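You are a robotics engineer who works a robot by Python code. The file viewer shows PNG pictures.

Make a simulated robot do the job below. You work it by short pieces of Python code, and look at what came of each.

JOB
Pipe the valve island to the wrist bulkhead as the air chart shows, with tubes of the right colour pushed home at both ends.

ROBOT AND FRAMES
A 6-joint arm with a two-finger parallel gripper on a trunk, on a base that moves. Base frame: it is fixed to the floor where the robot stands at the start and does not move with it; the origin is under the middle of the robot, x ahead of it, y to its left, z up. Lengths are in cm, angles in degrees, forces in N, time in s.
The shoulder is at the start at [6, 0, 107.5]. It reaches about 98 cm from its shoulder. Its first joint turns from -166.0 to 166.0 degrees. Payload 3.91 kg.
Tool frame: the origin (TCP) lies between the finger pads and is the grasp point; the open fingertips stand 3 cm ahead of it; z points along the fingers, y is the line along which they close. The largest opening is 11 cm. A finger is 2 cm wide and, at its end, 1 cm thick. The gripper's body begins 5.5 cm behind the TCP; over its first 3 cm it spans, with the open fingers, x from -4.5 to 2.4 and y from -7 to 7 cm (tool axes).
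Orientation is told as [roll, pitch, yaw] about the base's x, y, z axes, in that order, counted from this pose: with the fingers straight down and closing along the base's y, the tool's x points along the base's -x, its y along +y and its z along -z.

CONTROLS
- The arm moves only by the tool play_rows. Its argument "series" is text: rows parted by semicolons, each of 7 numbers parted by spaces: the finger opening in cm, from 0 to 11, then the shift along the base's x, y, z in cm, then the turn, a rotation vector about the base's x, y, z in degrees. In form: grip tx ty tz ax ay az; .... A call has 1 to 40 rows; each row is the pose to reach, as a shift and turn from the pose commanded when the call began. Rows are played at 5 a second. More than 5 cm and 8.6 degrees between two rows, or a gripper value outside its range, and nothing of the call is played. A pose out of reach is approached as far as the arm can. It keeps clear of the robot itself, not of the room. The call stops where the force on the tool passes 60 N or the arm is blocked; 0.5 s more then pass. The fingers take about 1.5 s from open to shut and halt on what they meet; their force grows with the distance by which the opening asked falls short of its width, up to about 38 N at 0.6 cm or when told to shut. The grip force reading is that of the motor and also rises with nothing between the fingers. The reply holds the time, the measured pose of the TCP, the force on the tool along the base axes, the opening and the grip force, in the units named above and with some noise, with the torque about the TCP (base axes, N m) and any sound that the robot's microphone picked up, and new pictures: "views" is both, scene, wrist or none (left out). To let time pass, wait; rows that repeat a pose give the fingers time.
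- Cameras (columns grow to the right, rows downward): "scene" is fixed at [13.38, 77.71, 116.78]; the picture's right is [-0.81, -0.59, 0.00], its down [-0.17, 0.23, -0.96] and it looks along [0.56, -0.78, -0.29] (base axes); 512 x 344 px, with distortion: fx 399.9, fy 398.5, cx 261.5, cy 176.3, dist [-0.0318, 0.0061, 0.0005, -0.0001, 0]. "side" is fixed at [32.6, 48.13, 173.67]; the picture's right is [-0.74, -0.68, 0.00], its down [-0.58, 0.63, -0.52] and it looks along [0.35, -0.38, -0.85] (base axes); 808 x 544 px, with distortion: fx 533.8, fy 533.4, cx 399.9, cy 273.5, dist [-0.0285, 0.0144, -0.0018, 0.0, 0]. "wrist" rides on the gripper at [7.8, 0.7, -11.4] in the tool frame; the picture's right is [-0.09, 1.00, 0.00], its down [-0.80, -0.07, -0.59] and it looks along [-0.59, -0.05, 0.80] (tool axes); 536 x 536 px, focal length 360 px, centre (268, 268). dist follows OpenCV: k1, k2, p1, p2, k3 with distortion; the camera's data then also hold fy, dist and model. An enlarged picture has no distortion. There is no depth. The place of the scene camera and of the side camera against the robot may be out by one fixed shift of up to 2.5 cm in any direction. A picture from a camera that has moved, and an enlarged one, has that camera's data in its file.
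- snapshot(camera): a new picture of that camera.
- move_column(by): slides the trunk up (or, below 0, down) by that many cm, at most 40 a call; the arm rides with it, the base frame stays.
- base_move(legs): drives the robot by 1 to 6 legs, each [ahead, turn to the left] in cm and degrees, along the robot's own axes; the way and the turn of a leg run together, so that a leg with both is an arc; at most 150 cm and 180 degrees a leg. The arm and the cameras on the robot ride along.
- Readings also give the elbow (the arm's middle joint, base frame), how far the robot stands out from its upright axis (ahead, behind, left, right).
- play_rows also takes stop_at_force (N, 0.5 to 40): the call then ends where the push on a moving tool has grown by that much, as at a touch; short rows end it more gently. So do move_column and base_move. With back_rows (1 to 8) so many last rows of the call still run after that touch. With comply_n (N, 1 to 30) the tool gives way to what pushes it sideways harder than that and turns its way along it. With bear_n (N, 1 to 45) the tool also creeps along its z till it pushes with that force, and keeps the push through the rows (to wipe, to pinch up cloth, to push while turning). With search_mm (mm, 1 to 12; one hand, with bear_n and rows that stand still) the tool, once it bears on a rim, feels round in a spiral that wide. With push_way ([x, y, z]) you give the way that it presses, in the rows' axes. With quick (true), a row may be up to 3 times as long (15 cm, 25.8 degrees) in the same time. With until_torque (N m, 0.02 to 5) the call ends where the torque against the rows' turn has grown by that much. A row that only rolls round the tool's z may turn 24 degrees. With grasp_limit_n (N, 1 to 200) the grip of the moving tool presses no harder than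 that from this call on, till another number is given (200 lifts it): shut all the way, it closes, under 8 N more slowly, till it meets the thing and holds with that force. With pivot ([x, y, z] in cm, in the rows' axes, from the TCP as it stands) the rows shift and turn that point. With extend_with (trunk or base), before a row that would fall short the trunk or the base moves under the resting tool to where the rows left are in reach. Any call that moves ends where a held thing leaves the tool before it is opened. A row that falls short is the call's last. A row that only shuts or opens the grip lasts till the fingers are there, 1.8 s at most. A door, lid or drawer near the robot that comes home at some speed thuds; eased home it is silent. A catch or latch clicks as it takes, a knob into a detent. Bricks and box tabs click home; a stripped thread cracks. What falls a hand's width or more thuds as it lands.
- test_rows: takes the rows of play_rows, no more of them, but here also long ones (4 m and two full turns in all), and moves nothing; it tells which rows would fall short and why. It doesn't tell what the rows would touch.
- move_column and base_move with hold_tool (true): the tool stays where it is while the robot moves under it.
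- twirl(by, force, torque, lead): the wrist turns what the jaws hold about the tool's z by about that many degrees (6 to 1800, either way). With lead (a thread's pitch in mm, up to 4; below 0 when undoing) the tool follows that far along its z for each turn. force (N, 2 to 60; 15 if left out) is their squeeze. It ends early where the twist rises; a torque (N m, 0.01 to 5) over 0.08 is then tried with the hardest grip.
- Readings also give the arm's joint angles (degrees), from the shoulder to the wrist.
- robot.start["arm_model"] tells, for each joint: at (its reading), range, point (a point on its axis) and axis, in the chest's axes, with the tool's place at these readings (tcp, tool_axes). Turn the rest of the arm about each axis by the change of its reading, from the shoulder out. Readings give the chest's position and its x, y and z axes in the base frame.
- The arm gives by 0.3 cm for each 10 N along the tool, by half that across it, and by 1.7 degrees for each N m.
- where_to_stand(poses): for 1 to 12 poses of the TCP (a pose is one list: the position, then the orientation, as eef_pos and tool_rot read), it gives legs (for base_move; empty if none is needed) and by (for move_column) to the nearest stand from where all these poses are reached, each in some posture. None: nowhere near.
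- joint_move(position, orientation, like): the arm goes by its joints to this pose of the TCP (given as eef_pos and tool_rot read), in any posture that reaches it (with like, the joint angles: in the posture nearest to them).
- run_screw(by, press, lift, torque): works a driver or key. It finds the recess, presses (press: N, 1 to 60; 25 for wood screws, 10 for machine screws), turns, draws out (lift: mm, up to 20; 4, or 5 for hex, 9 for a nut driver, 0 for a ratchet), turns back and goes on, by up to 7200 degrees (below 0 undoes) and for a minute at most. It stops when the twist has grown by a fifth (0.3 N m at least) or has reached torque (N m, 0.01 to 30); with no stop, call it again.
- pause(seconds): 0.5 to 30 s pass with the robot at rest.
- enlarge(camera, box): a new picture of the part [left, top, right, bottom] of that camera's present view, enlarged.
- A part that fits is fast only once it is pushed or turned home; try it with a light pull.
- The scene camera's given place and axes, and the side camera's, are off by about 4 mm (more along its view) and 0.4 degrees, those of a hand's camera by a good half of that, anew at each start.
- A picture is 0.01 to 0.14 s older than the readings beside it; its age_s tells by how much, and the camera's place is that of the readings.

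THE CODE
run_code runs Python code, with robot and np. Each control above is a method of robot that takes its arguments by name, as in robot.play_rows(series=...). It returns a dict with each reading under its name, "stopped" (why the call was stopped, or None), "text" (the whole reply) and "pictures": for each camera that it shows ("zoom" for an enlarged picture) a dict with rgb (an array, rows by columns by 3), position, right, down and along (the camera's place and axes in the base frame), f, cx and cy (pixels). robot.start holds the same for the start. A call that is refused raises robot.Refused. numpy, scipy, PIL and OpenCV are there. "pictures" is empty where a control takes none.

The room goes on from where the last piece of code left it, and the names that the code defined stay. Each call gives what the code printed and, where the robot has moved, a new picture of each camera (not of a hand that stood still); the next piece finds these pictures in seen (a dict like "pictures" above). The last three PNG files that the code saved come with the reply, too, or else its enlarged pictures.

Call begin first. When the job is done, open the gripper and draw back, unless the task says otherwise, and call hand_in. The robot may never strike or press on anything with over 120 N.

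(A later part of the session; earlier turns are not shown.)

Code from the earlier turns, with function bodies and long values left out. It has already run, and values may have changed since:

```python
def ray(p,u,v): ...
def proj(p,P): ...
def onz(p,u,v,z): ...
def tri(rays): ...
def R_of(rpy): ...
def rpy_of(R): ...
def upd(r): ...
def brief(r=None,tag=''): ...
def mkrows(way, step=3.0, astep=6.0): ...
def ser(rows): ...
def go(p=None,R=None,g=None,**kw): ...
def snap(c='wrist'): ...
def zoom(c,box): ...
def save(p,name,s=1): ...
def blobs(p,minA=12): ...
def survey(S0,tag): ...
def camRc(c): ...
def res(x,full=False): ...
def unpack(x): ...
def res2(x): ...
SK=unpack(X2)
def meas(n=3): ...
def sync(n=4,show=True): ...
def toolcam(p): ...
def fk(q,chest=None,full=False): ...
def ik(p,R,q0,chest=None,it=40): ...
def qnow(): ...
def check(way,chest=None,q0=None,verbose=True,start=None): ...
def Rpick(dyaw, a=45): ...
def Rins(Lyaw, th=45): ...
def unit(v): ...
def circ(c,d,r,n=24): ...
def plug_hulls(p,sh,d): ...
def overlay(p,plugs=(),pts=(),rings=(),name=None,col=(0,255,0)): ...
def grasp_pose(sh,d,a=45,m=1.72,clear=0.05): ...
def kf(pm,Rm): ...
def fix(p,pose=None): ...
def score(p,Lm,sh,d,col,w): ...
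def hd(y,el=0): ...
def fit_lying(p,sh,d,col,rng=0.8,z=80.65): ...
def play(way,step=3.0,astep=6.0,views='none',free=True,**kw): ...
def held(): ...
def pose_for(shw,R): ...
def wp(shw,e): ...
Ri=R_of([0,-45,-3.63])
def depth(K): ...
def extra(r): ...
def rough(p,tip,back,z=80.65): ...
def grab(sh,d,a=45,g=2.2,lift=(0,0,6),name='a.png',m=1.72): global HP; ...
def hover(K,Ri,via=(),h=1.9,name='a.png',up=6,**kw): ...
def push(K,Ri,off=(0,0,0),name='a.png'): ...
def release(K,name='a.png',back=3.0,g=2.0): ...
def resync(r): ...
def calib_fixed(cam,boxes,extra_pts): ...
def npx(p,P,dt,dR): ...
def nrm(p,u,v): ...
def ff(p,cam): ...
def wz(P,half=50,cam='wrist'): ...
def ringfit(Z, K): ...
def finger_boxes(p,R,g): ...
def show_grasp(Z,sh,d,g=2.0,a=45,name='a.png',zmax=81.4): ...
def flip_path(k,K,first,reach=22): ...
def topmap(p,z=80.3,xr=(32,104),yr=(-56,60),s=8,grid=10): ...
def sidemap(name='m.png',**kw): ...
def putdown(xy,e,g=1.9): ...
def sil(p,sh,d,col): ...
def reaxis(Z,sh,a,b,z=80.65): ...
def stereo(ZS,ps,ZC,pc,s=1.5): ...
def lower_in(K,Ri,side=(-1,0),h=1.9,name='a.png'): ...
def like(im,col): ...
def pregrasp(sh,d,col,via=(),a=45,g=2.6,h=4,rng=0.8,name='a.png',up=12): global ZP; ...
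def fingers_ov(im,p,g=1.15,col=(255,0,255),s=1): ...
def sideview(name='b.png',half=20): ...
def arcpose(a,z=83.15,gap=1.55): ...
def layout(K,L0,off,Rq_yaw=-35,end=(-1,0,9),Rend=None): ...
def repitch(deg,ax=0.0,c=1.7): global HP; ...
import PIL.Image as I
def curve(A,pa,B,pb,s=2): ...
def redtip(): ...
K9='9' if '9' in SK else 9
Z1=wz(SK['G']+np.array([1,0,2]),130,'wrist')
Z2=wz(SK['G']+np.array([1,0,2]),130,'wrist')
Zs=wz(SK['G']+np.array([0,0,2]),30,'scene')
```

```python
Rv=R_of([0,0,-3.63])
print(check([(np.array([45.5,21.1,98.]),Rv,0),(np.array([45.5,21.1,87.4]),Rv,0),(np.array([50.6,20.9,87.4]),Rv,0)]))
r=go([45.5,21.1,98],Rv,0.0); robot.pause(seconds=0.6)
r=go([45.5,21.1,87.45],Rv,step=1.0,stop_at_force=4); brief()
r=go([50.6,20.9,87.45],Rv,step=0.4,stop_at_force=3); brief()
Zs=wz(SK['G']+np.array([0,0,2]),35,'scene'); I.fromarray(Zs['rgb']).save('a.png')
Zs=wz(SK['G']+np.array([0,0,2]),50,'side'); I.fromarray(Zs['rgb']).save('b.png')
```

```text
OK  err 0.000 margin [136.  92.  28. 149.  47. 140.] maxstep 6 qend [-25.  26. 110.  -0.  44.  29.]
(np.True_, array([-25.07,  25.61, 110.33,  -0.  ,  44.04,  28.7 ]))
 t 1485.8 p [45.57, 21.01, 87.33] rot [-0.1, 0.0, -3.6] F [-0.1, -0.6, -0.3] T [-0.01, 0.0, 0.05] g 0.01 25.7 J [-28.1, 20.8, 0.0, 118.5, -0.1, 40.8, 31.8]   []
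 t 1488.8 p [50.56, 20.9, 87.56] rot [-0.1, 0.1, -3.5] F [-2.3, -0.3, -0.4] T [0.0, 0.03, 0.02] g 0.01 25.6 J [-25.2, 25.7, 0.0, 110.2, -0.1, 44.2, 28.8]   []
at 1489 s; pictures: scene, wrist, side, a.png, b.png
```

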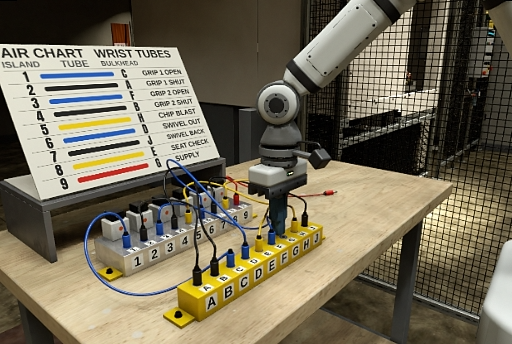

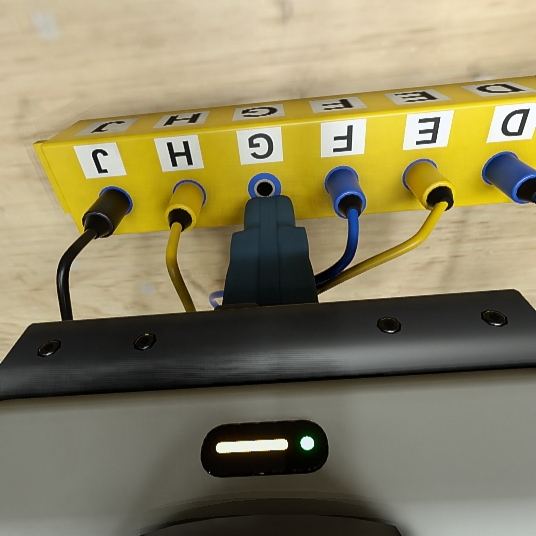

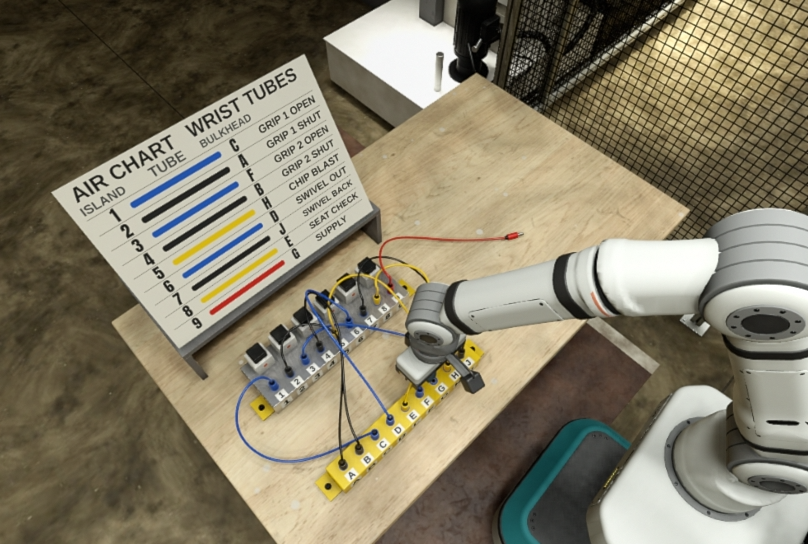

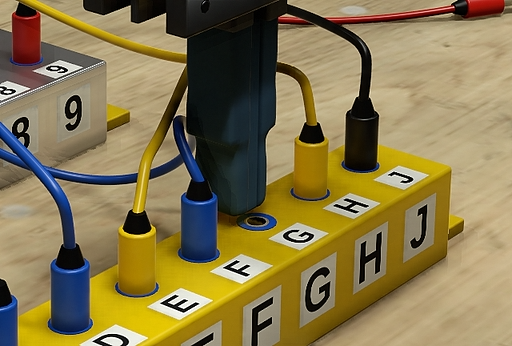

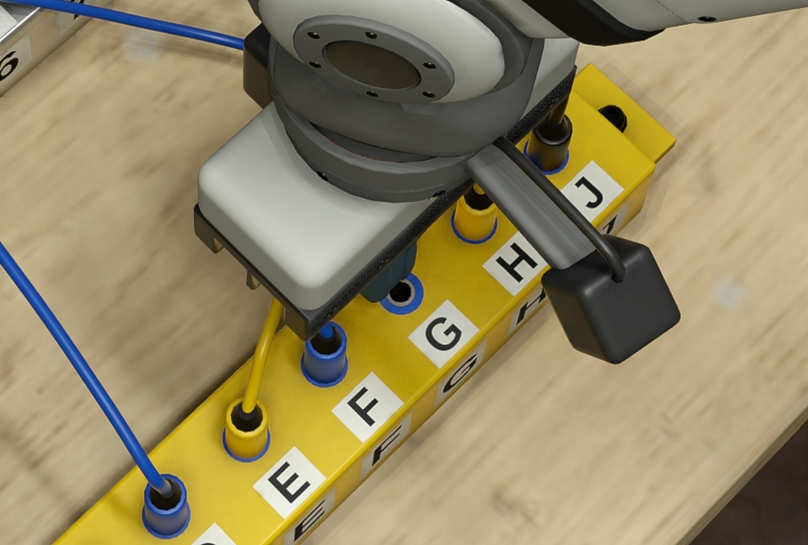

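```python
r=go([51.7,21.0,87.45],Rv,step=0.3,stop_at_force=3); brief()
robot.pause(seconds=1)
r=go([46,21.2,87.5],Rv,step=0.6,stop_at_force=4); brief()
r=go([46,21.2,97],Rv,step=1.5); 
r=go([50,21,99],R_of([0,10,0]),11)
Z1=wz(SK['G']+np.array([1,0,2]),130,'wrist'); I.fromarray(Z1['rgb']).resize((1072,1072),I.LANCZOS).save('b.png')
Zs=wz(SK['G']+np.array([0,0,2]),35,'scene'); I.fromarray(Zs['rgb']).save('a.png')
```

```text
t 1490.0 p [51.62, 20.89, 87.33] rot [-0.1, 0.1, -3.5] F [-1.6, -1.0, 0.4] T [-0.01, 0.02, 0.01] g 0.01 26.3 J [-24.7, 26.8, 0.0, 108.3, -0.1, 45.0, 28.3]   []
 t 1493.8 p [46.0, 21.2, 87.47] rot [0.0, -0.1, -3.6] F [0.0, 0.1, -0.5] T [-0.03, -0.02, 0.01] g 0.01 26.2 J [-28.0, 21.3, 0.0, 117.6, -0.1, 41.2, 31.6]   []
at 1497 s; pictures: scene, wrist, side, b.png, a.png
```

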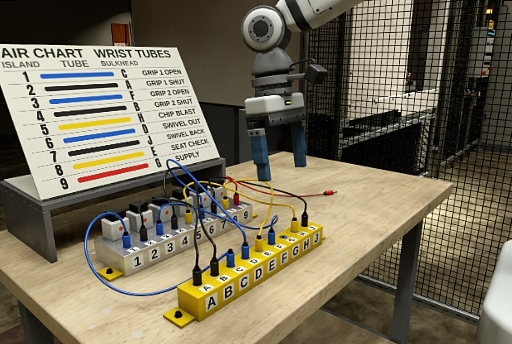

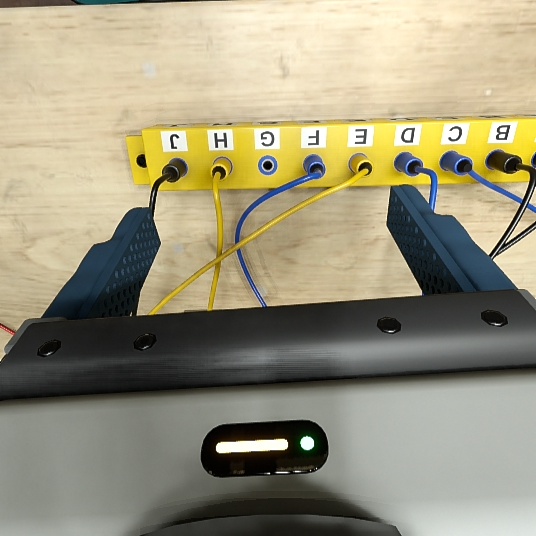

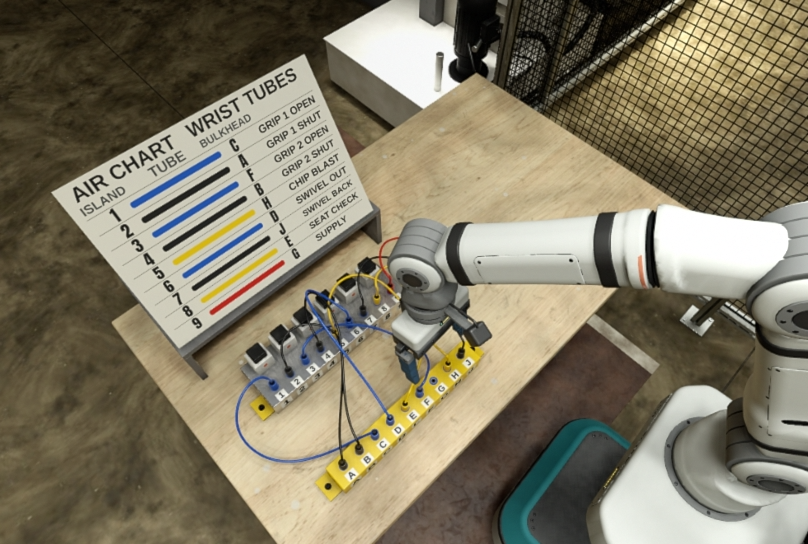

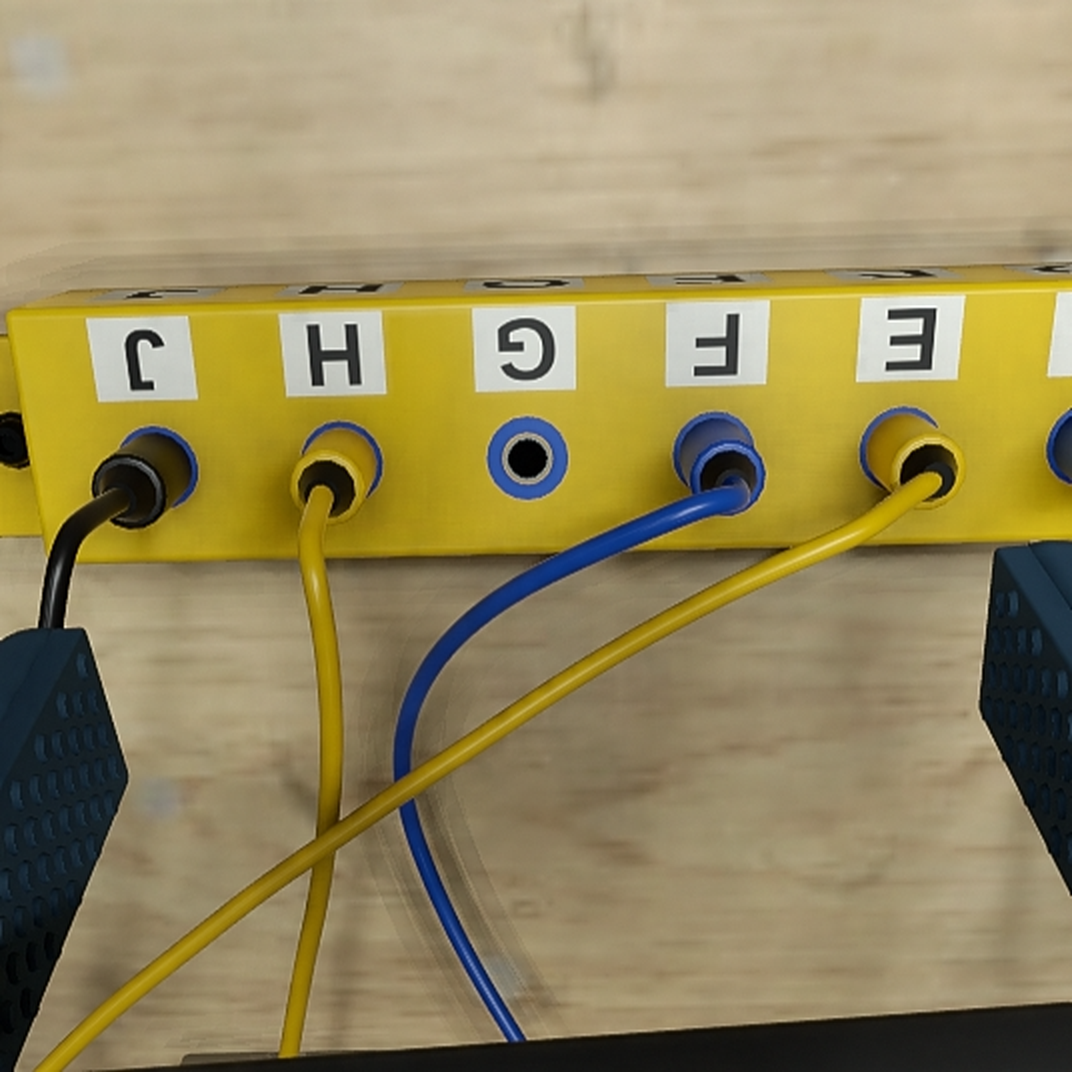

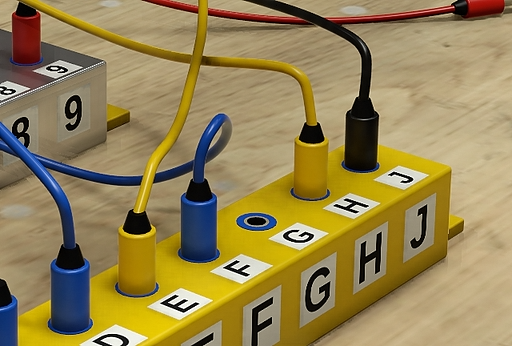

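```python
r=play([(np.array([52,5,103.]),R_of([0,5,0]),11),(np.array([57,-15,100.]),R_of([0,5,0]),11)])
PW=fix(snap('wrist'))
```

```text
at 1500 s; pictures: scene, wrist, side
```

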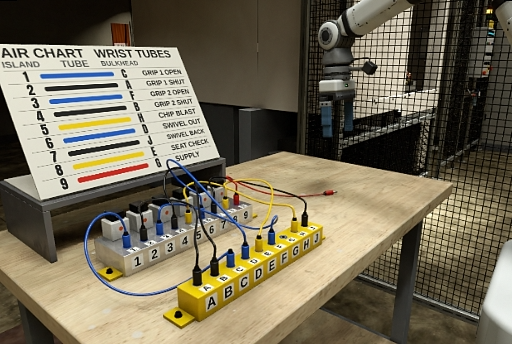

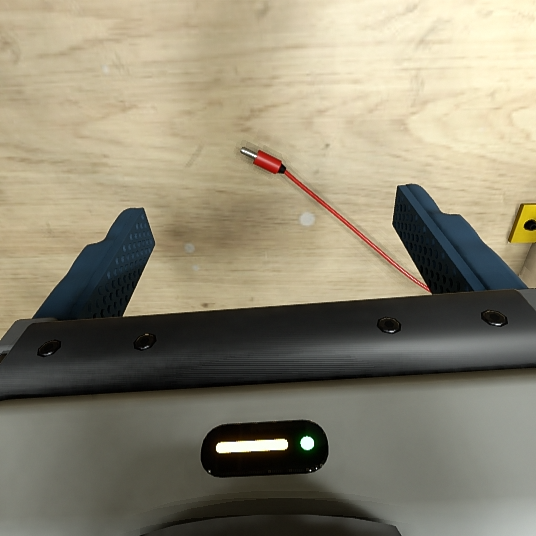

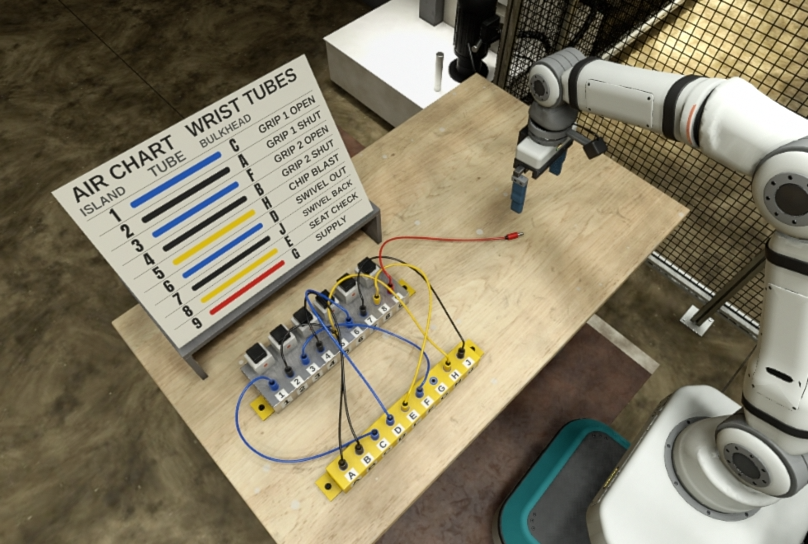

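```python
sh,d=rough(PW,(241,149),(285,170)); print(sh,d)
Z=wz(sh,45,'wrist'); sh,d,sc=fit_lying(Z,sh,d,'red'); print(sh,d,sc)
Z3=wz(sh,12,'scene'); overlay(Z3,[(sh,d)],name='c.png')
sh,d,sc=pregrasp(sh,d,'red',a=45,g=2.4,up=9)
```

```text
[ 58.02 -16.31  80.65] [-0.51 -0.86  0.  ]
[ 58.07 -16.29  80.65] [-0.52 -0.85  0.  ] 0.7720562815666199
OK  err 0.000 margin [148.  69.  56. 125.  33. 127.] maxstep 2 qend [  1.  49.  87. -39.  75. -39.]
fit [ 58.   -16.19  80.65] [-0.52 -0.86  0.  ] score 0.71 moved [-0.07  0.1   0.  ]
at 1503 s; pictures: scene, wrist, side, c.png, a.png
```

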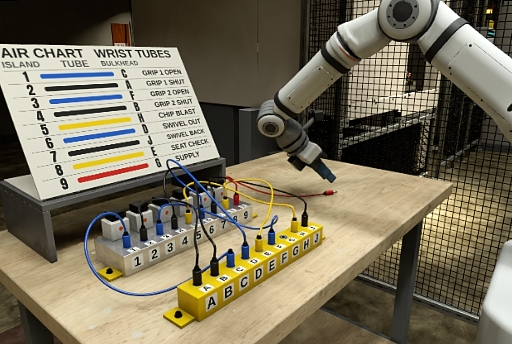

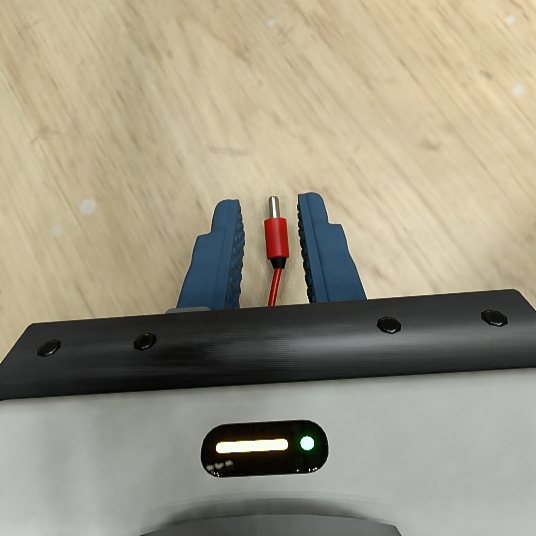

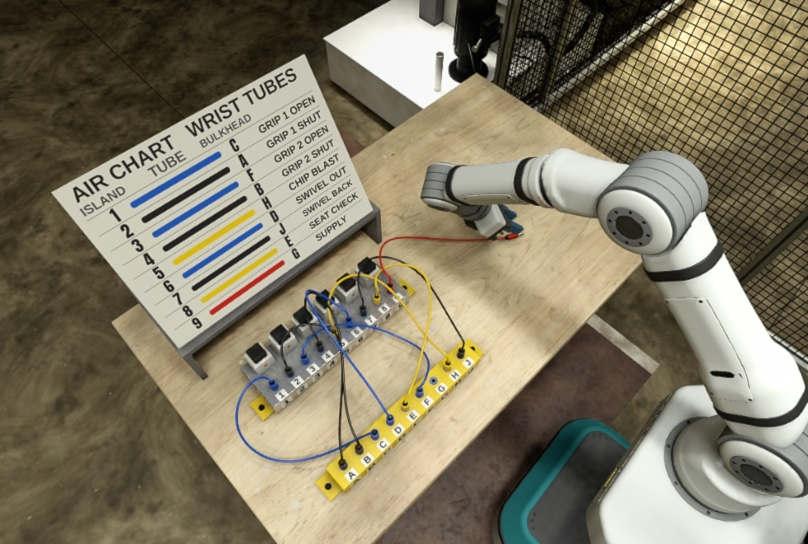

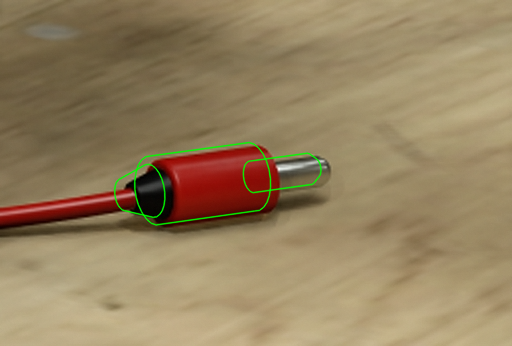

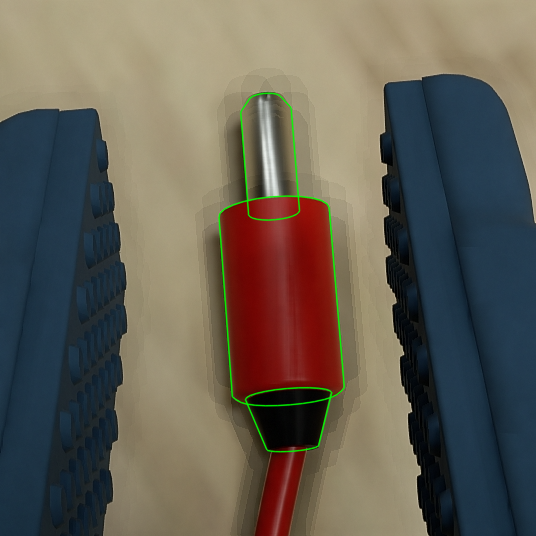

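```python
grab(sh,d,a=45,g=2.1,lift=(-1,1,8),m=1.72,name='a.png')
print(held())
```

```text
grip 1.19 37.6 [-0.5, 0.1, -0.1]
lifted 1.19 [0.2, -0.2, 0.1] None (array([0.68, 0.  , 3.81]), array([0.71, 0.  , 0.71]))
(array([ 56.99, -15.21,  88.66]), array([-0.52, -0.86,  0.  ]))
at 1510 s; pictures: scene, wrist, side, a.png
```

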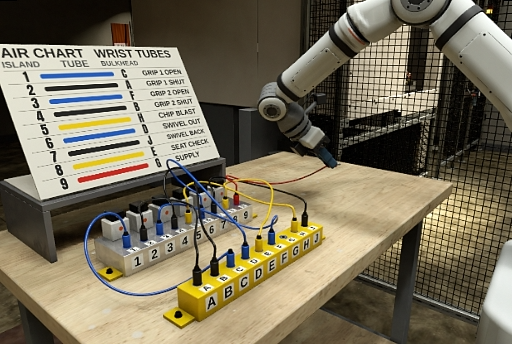

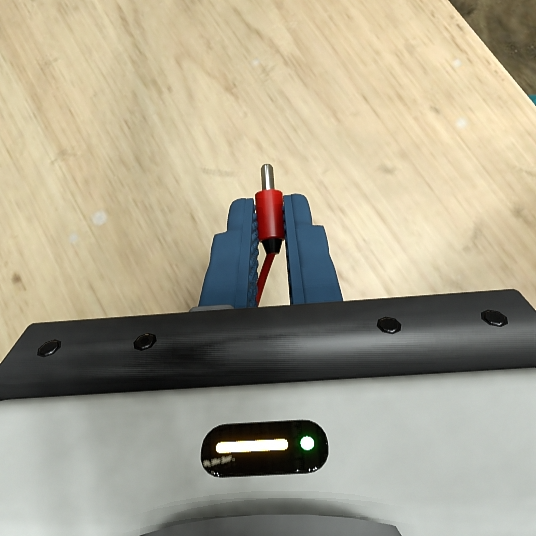

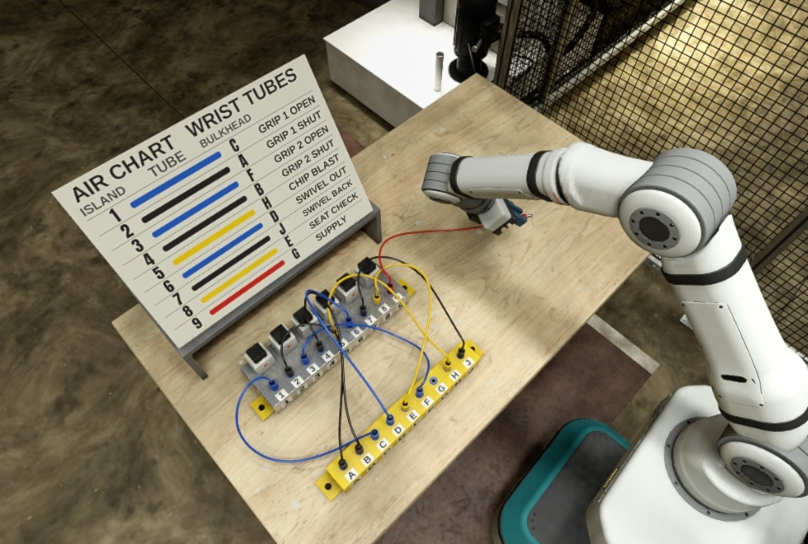

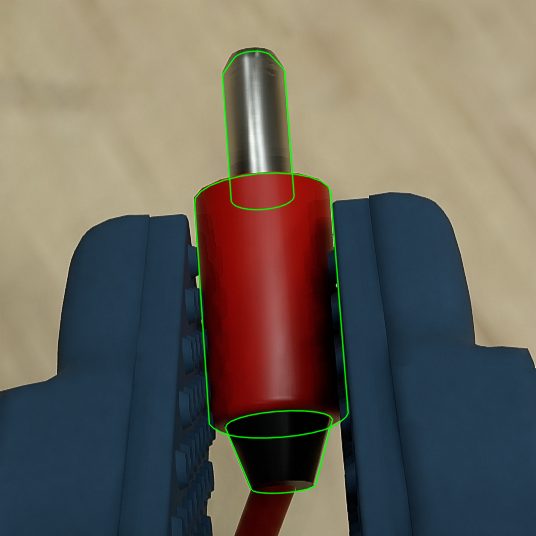

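```python
s_y=12.8
up=[wp([56,-4,100],[0,15,30]),wp([58,6,112],[0,-10,15]),wp([63,s_y+1,119],[0,-22,5])]
dn=[wp([60,s_y+10,115],[0,-30,-5]),wp([54,s_y+13,105],[0,-42,-20]),wp([49,20.8+3,98],[0,-45,-15]),wp(SK['G']+np.array([-0.7,0,8]),Ri)]
ok,q=check(up+dn+[wp(SK['G'],Ri)])
if ok:
    r=play(up,stop_at_force=6); brief()
    if not r['stopped']:
        r=play(dn,stop_at_force=6); brief()
print(held())
```

```text
OK  err 0.000 margin [118.  78.   9.  52.  31.  23.] maxstep 8 qend [ -39.   18.  138. -112.   31.  149.]
 t 1527.6 p [62.25, 13.62, 122.82] rot [0.1, -21.8, 5.1] F [-0.3, -0.3, -0.4] T [-0.04, -0.01, 0.0] g 1.19 38.3 J [-14.9, 14.4, 0.0, 71.3, -3.6, 72.7, 10.1]   []
 t 1544.0 p [46.53, 20.89, 95.22] rot [0.2, -45.1, -3.6] F [0.3, 0.6, -0.3] T [0.03, -0.01, -0.03] g 1.19 37.8 J [-40.0, 6.7, 0.0, 136.0, -87.8, 29.2, 121.3]   []
(array([48.69, 20.78, 92.  ]), array([ 0.,  0., -1.]))
at 1544 s; pictures: scene, wrist, side
```

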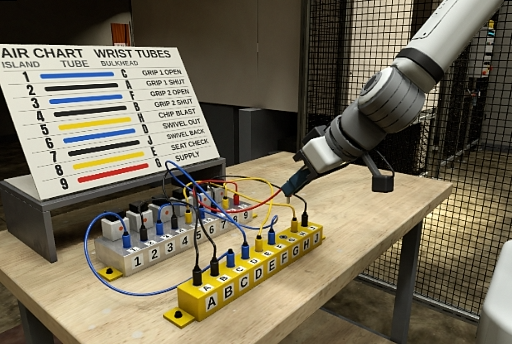

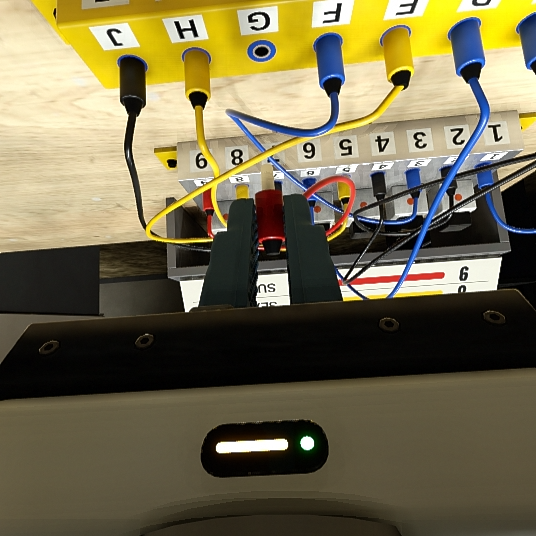

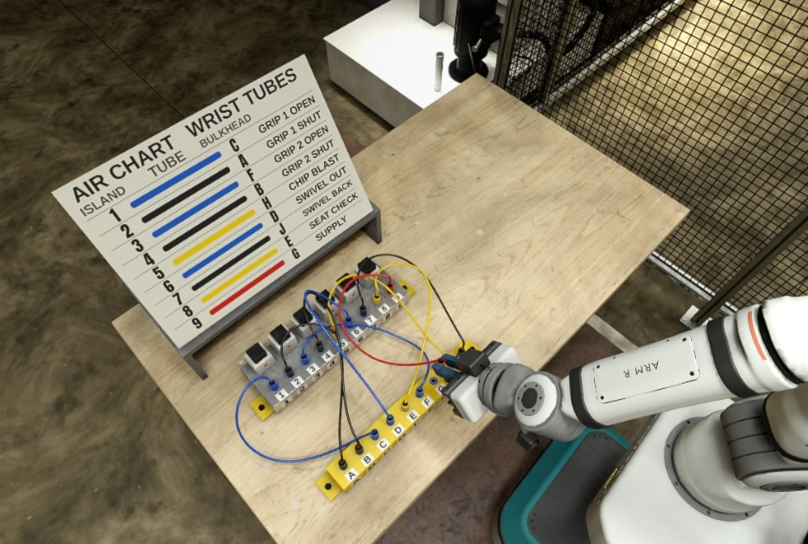

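```python
lower_in('G',Ri,(-0.9,0))
```

```text
t 1548.1 p [47.18, 20.86, 89.01] rot [0.2, -45.1, -3.6] F [-0.4, -0.6, -0.3] T [0.0, 0.02, -0.03] g 1.19 37.6 J [-39.3, 15.7, 0.0, 137.8, -107.1, 30.3, 143.0]   []
ring [1.   0.1  0.02]
at 1548 s; pictures: scene, wrist, side, a.png
```

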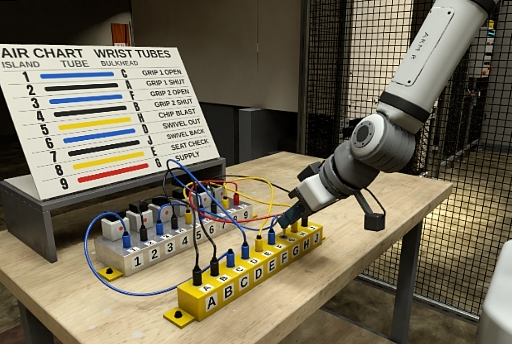

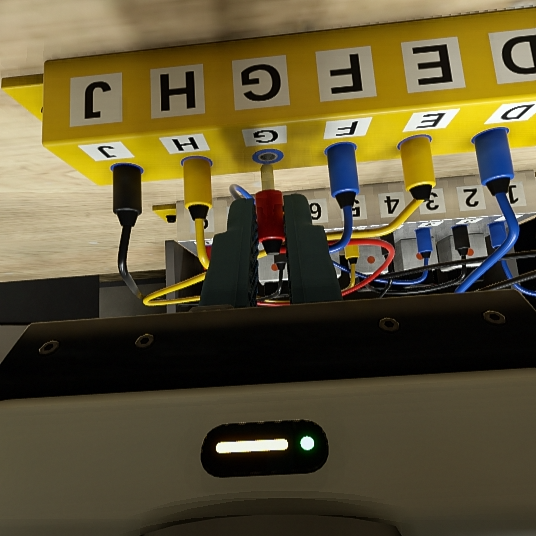

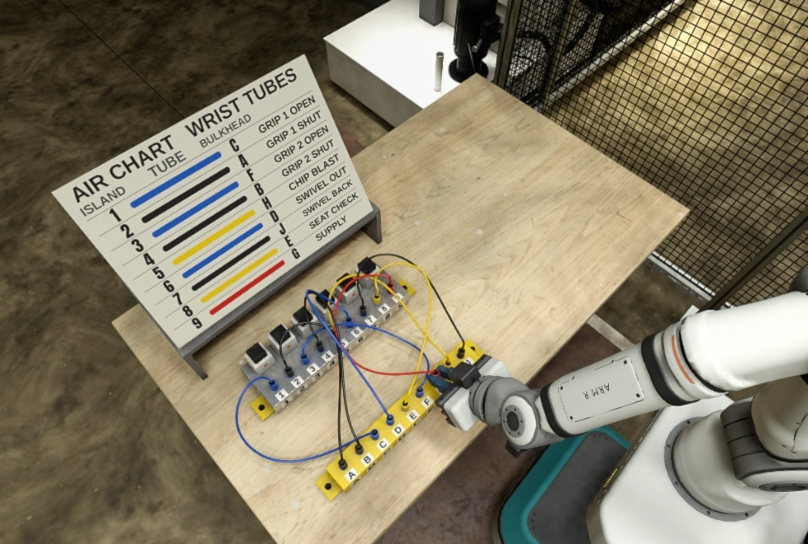

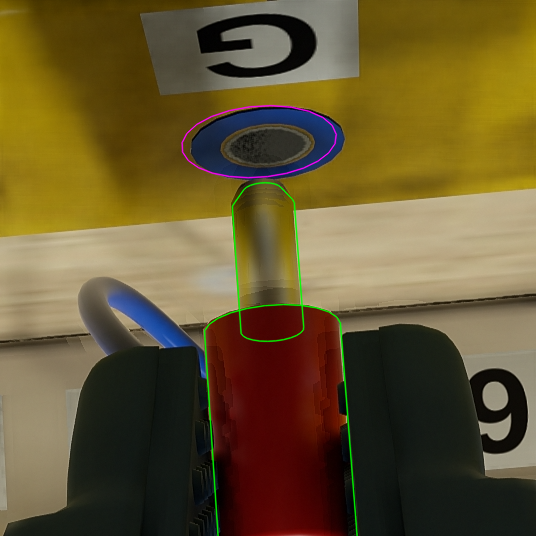

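```python
ok=push('G',Ri,off=Ri[:,1]*0.08); print(ok)
```

```text
0.80 [-0.05  0.07  0.97] [0.3, -0.3, 4.8] None []
 0.20 [0.13 0.12 0.52] [0.0, 0.0, 8.2] None []
 -0.30 [ 0.18  0.11 -0.01] [0.1, -1.2, 10.0] None ['heard: snap']
 -0.70 [ 0.02  0.05 -0.04] [0.4, 0.0, 18.7] None []
 -1.00 [ 0.04  0.05 -0.04] [-0.2, -2.3, 25.9] None []
 0.24 [ 0.27  0.08 -0.01] [2.4, -1.4, -7.0] None []
 -0.74 [ 0.07  0.08 -0.08] [1.9, -4.4, 18.2] None []
 -0.09 [ 0.07  0.07 -0.07] [0.2, -1.0, -1.8] None []
snap True moved in pull 0.02
True
at 1557 s; pictures: scene, wrist, side, a.png
```

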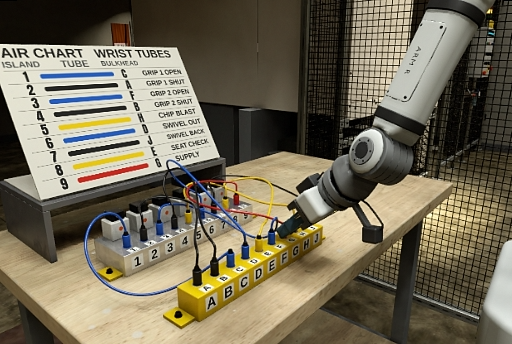

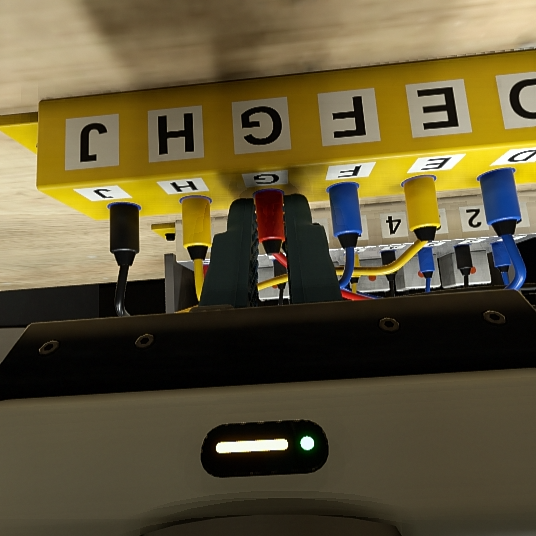

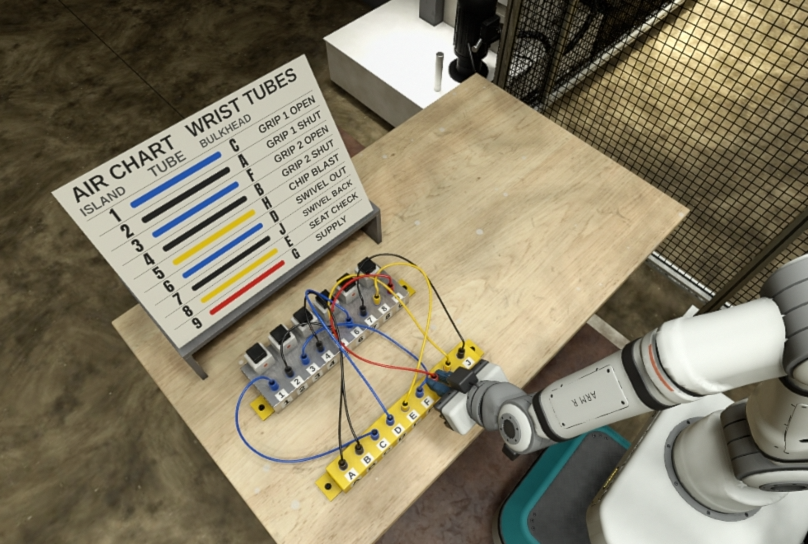

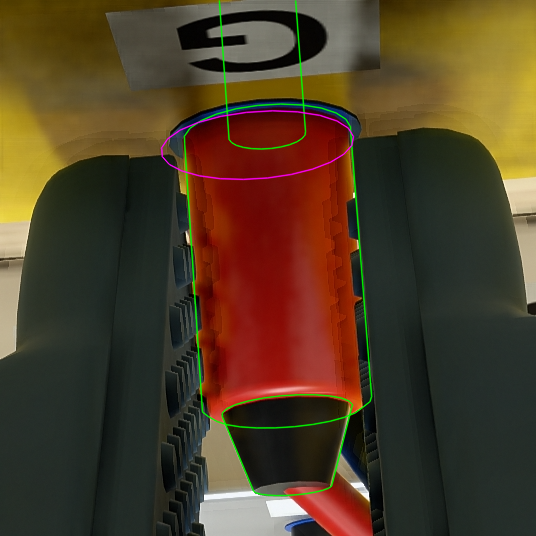

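```python
release('G','x.png')
r=go([44,22,108],R_of([0,-20,-5]),stop_at_force=6)
r=go([52,27,110],R_of([0,-8,-3.6]),11)
def zs(cam,box,name):
    Z=robot.enlarge(camera=cam,box=box)['pictures']['zoom']; im=I.fromarray(Z['rgb']); im.resize((im.width*2,im.height*2),I.LANCZOS).save(name)
zs('scene',[170,195,330,302],'a.png')
zs('scene',[95,165,255,272],'b.png')
I.fromarray(snap('wrist')['rgb'][:330]).resize((1072,660),I.LANCZOS).save('c.png')
```

```text
t 1566.0 p [43.61, 21.14, 102.65] rot [0.1, -45.2, -3.5] F [0.0, 0.9, -0.5] T [-0.05, 0.02, 0.03] g 1.91 0.0 J [-43.8, -4.1, 0.0, 133.5, -65.3, 35.0, 98.2]   []
at 1570 s; pictures: scene, wrist, side, a.png, b.png, c.png
```

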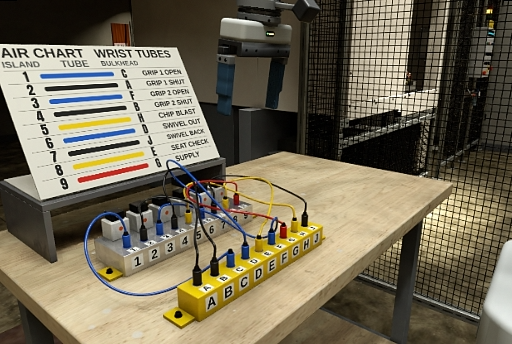

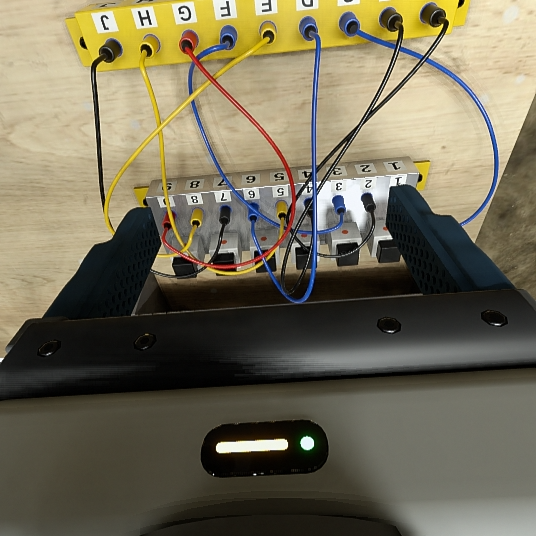

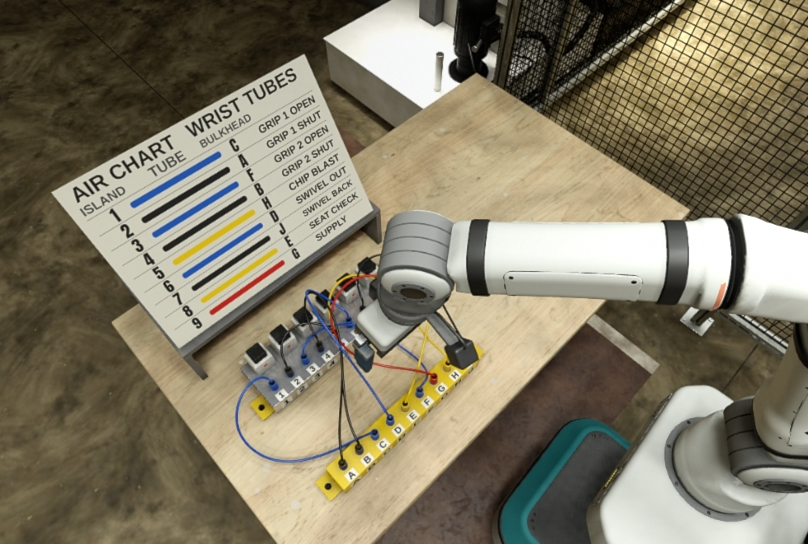

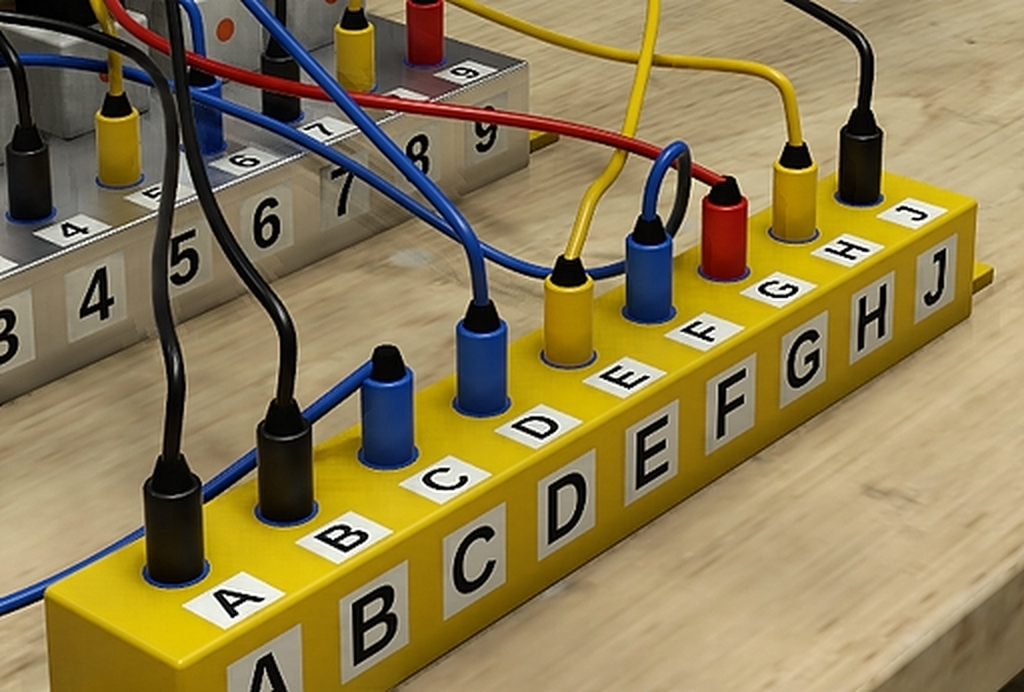

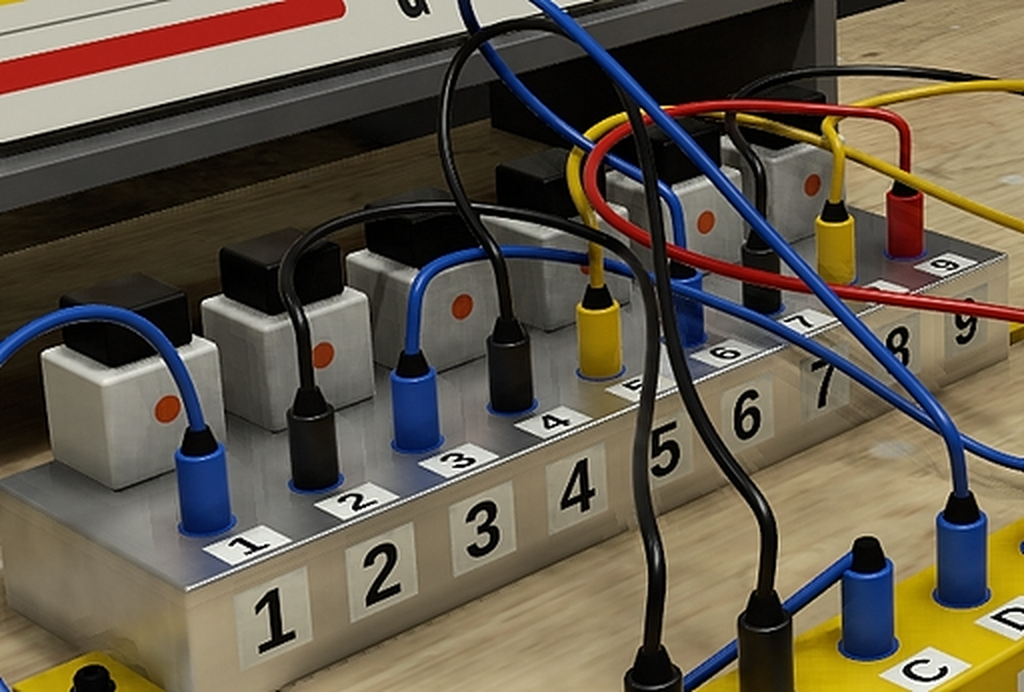

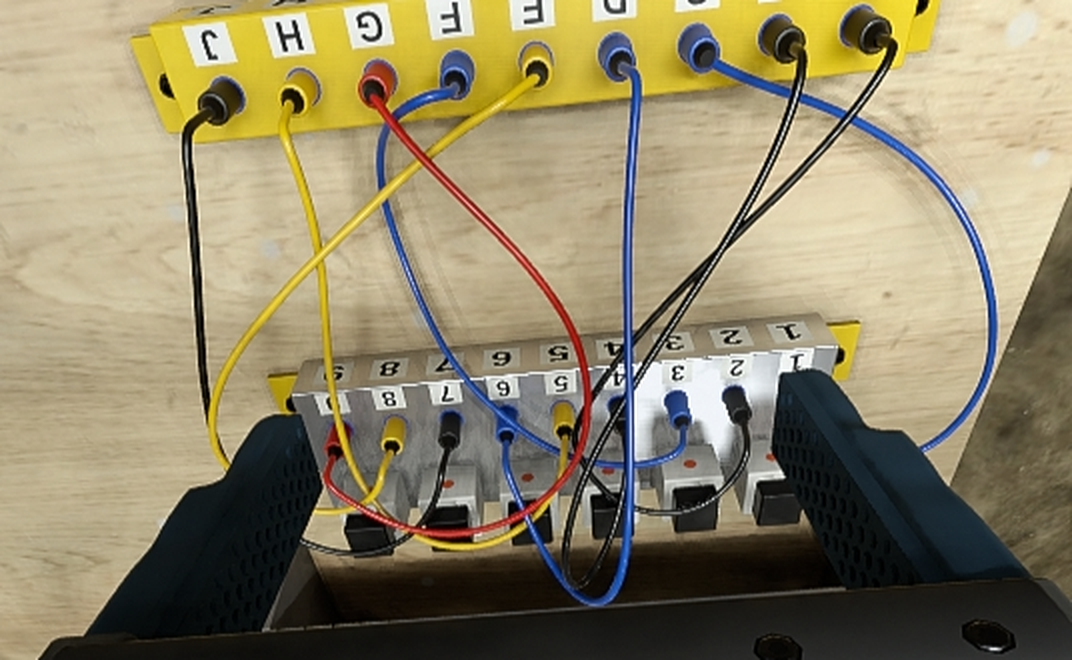

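```python
r=go([55,44,106],R_of([-8,0,-3.6]),11)
V1=fix(snap('wrist')); I.fromarray(V1['rgb'][:330]).resize((1072,660),I.LANCZOS).save('a.png')
r=go([52,33,108],R_of([12,-3,-3.6]),11)
V2=fix(snap('wrist')); I.fromarray(V2['rgb'][:330]).resize((1072,660),I.LANCZOS).save('b.png')
```

```text
at 1573 s; pictures: scene, wrist, side, a.png, b.png
```

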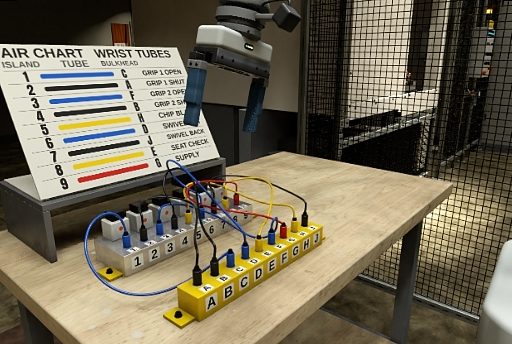

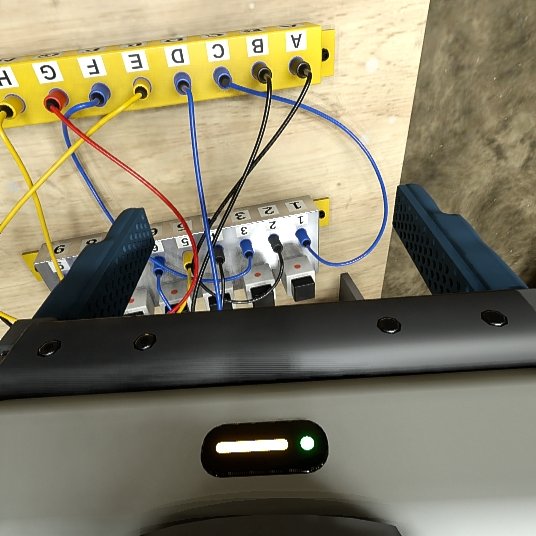

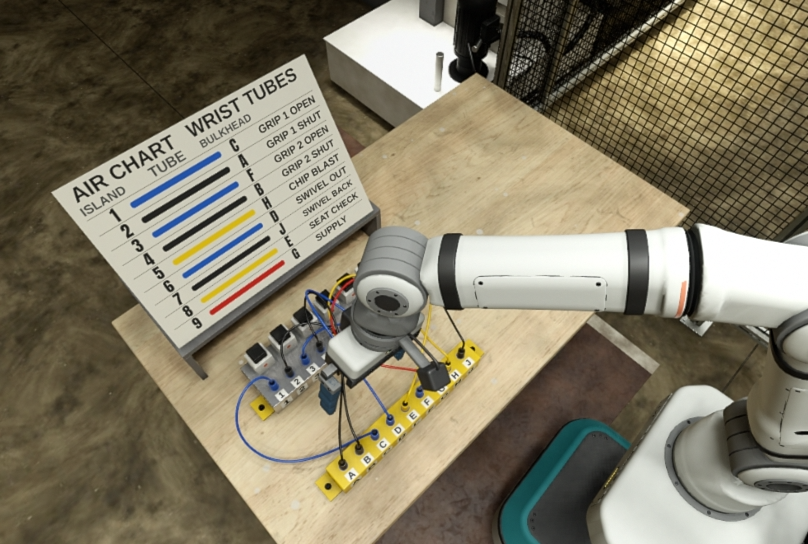

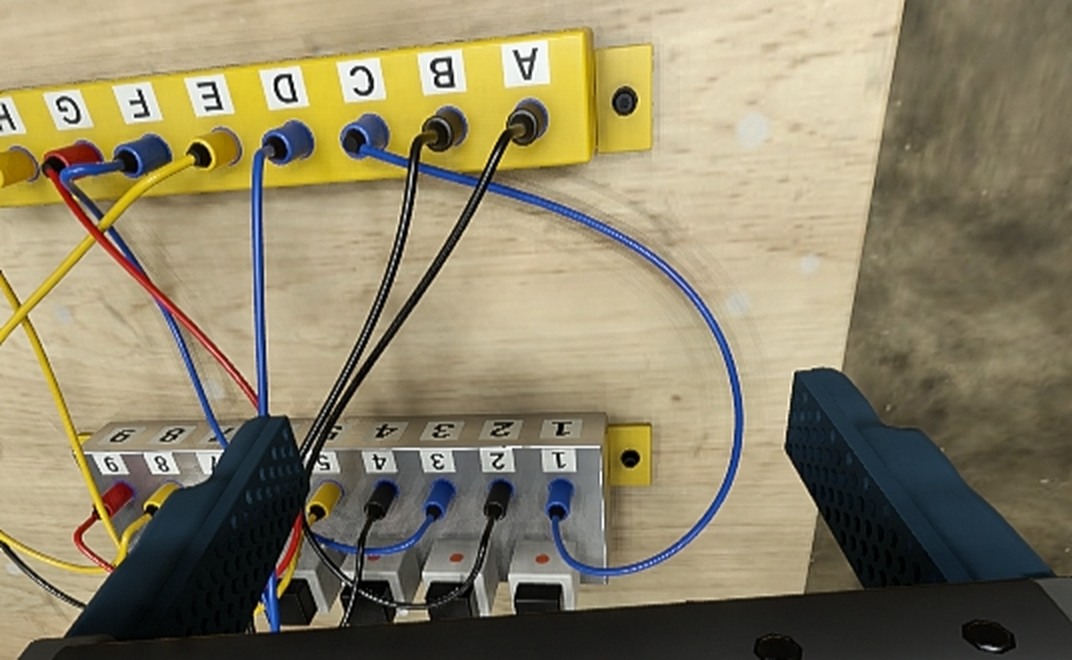

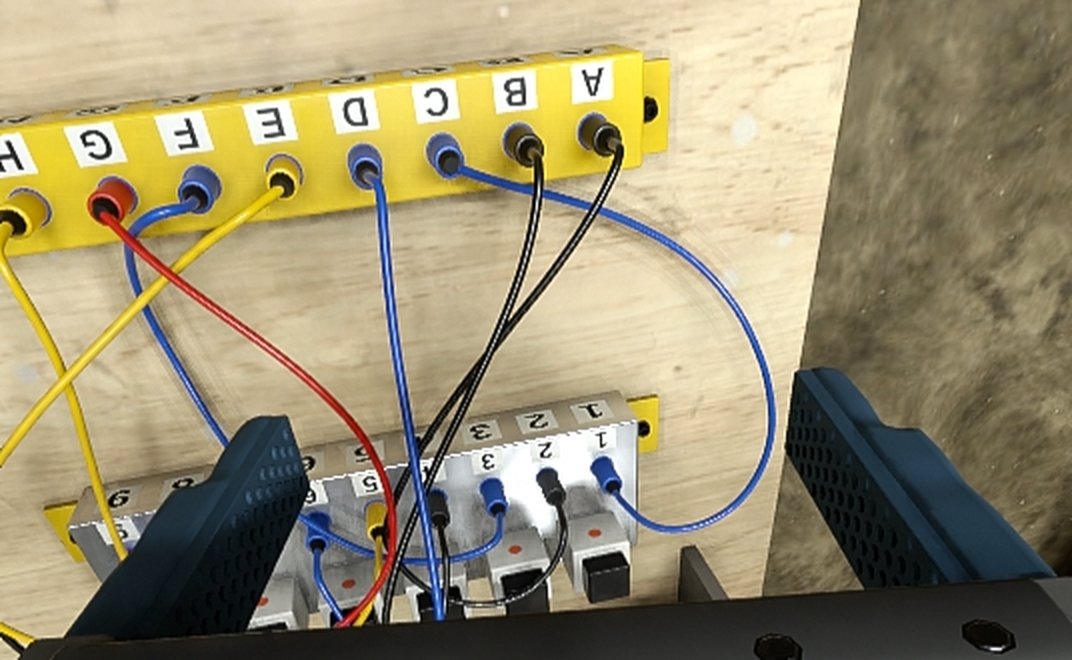

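```python
print('t1'); C1=curve(V1,[(365,149),(430,170),(510,192),(590,222),(650,258),(700,305),(730,365),(739,430),(728,490),(690,542),(640,567),(595,571),(565,552)],V2,[(460,168),(520,188),(590,207),(650,232),(700,268),(740,315),(765,370),(772,425),(762,470),(735,508),(700,525),(660,526),(625,507)])
print('t9'); C9=curve(V1,[(58,180),(85,222),(130,268),(180,315),(225,360),(255,400)],V2,[(112,222),(150,260),(200,297),(255,338),(310,382),(350,422),(378,470)])
```

```text
t1
[50.6 34.7 85.9] 0.01
[51.9 36.8 84.4] 0.01
[53.7 39.5 81.6] 0.01
[55.6 43.  80.8] 0.01
[57.6 45.7 81. ] 0.01
[60.  48.  81.4] 0.01
[62.4 49.3 83.4] 0.01
[64.9 49.5 85.5] 0.02
[67.1 48.9 87.4] 0.01
[68.8 47.  89.1] 0.0
[69.5 44.6 90.1] 0.0
[67.7 42.7 92.4] 0.1
[68.9 40.9 89.4] 0.0
t9
[49.8 20.8 86.3] 0.0
[51.4 22.  87.4] 0.0
[53.4 23.6 88.1] 0.0
[55.6 25.1 88.3] 0.01
[57.8 26.4 88.3] 0.01
[59.7 27.3 88.7] 0.0
at 1573 s; pictures: none, as the robot has not moved
```

```python
Rt=R_of([0,0,30]); Pt=np.array([61.4,48.8,82.4])
way=[(np.array([56,44,108.]),R_of([0,0,10]),3),(Pt+[0,0,16],Rt,3),(Pt+[0,0,6.5],Rt,3)]
ok,q=check(way+[(Pt+[0,0,1.9],Rt,3),(Pt+[0.3,-1.5,14.9],Rt,3)])
if ok:
    r=play(way[:2]); r=play(way[2:],step=1.0,stop_at_force=4); brief()
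PW=fix(snap('wrist')); print(proj(PW,Pt))
```

```text
OK  err 0.000 margin [123.  55.  23. 155.  22. 139.] maxstep 9 qend [-40.  58.  35.  -0.  88.  10.]
 t 1579.4 p [61.39, 48.78, 88.73] rot [-0.2, 0.3, 29.8] F [-0.5, -0.3, 0.1] T [-0.01, -0.02, -0.01] g 3.04 0.2 J [-41.4, 61.2, 0.0, 41.0, 0.0, 78.1, 11.6]   []
[269.66 185.1 ]
at 1579 s; pictures: scene, wrist, side
```

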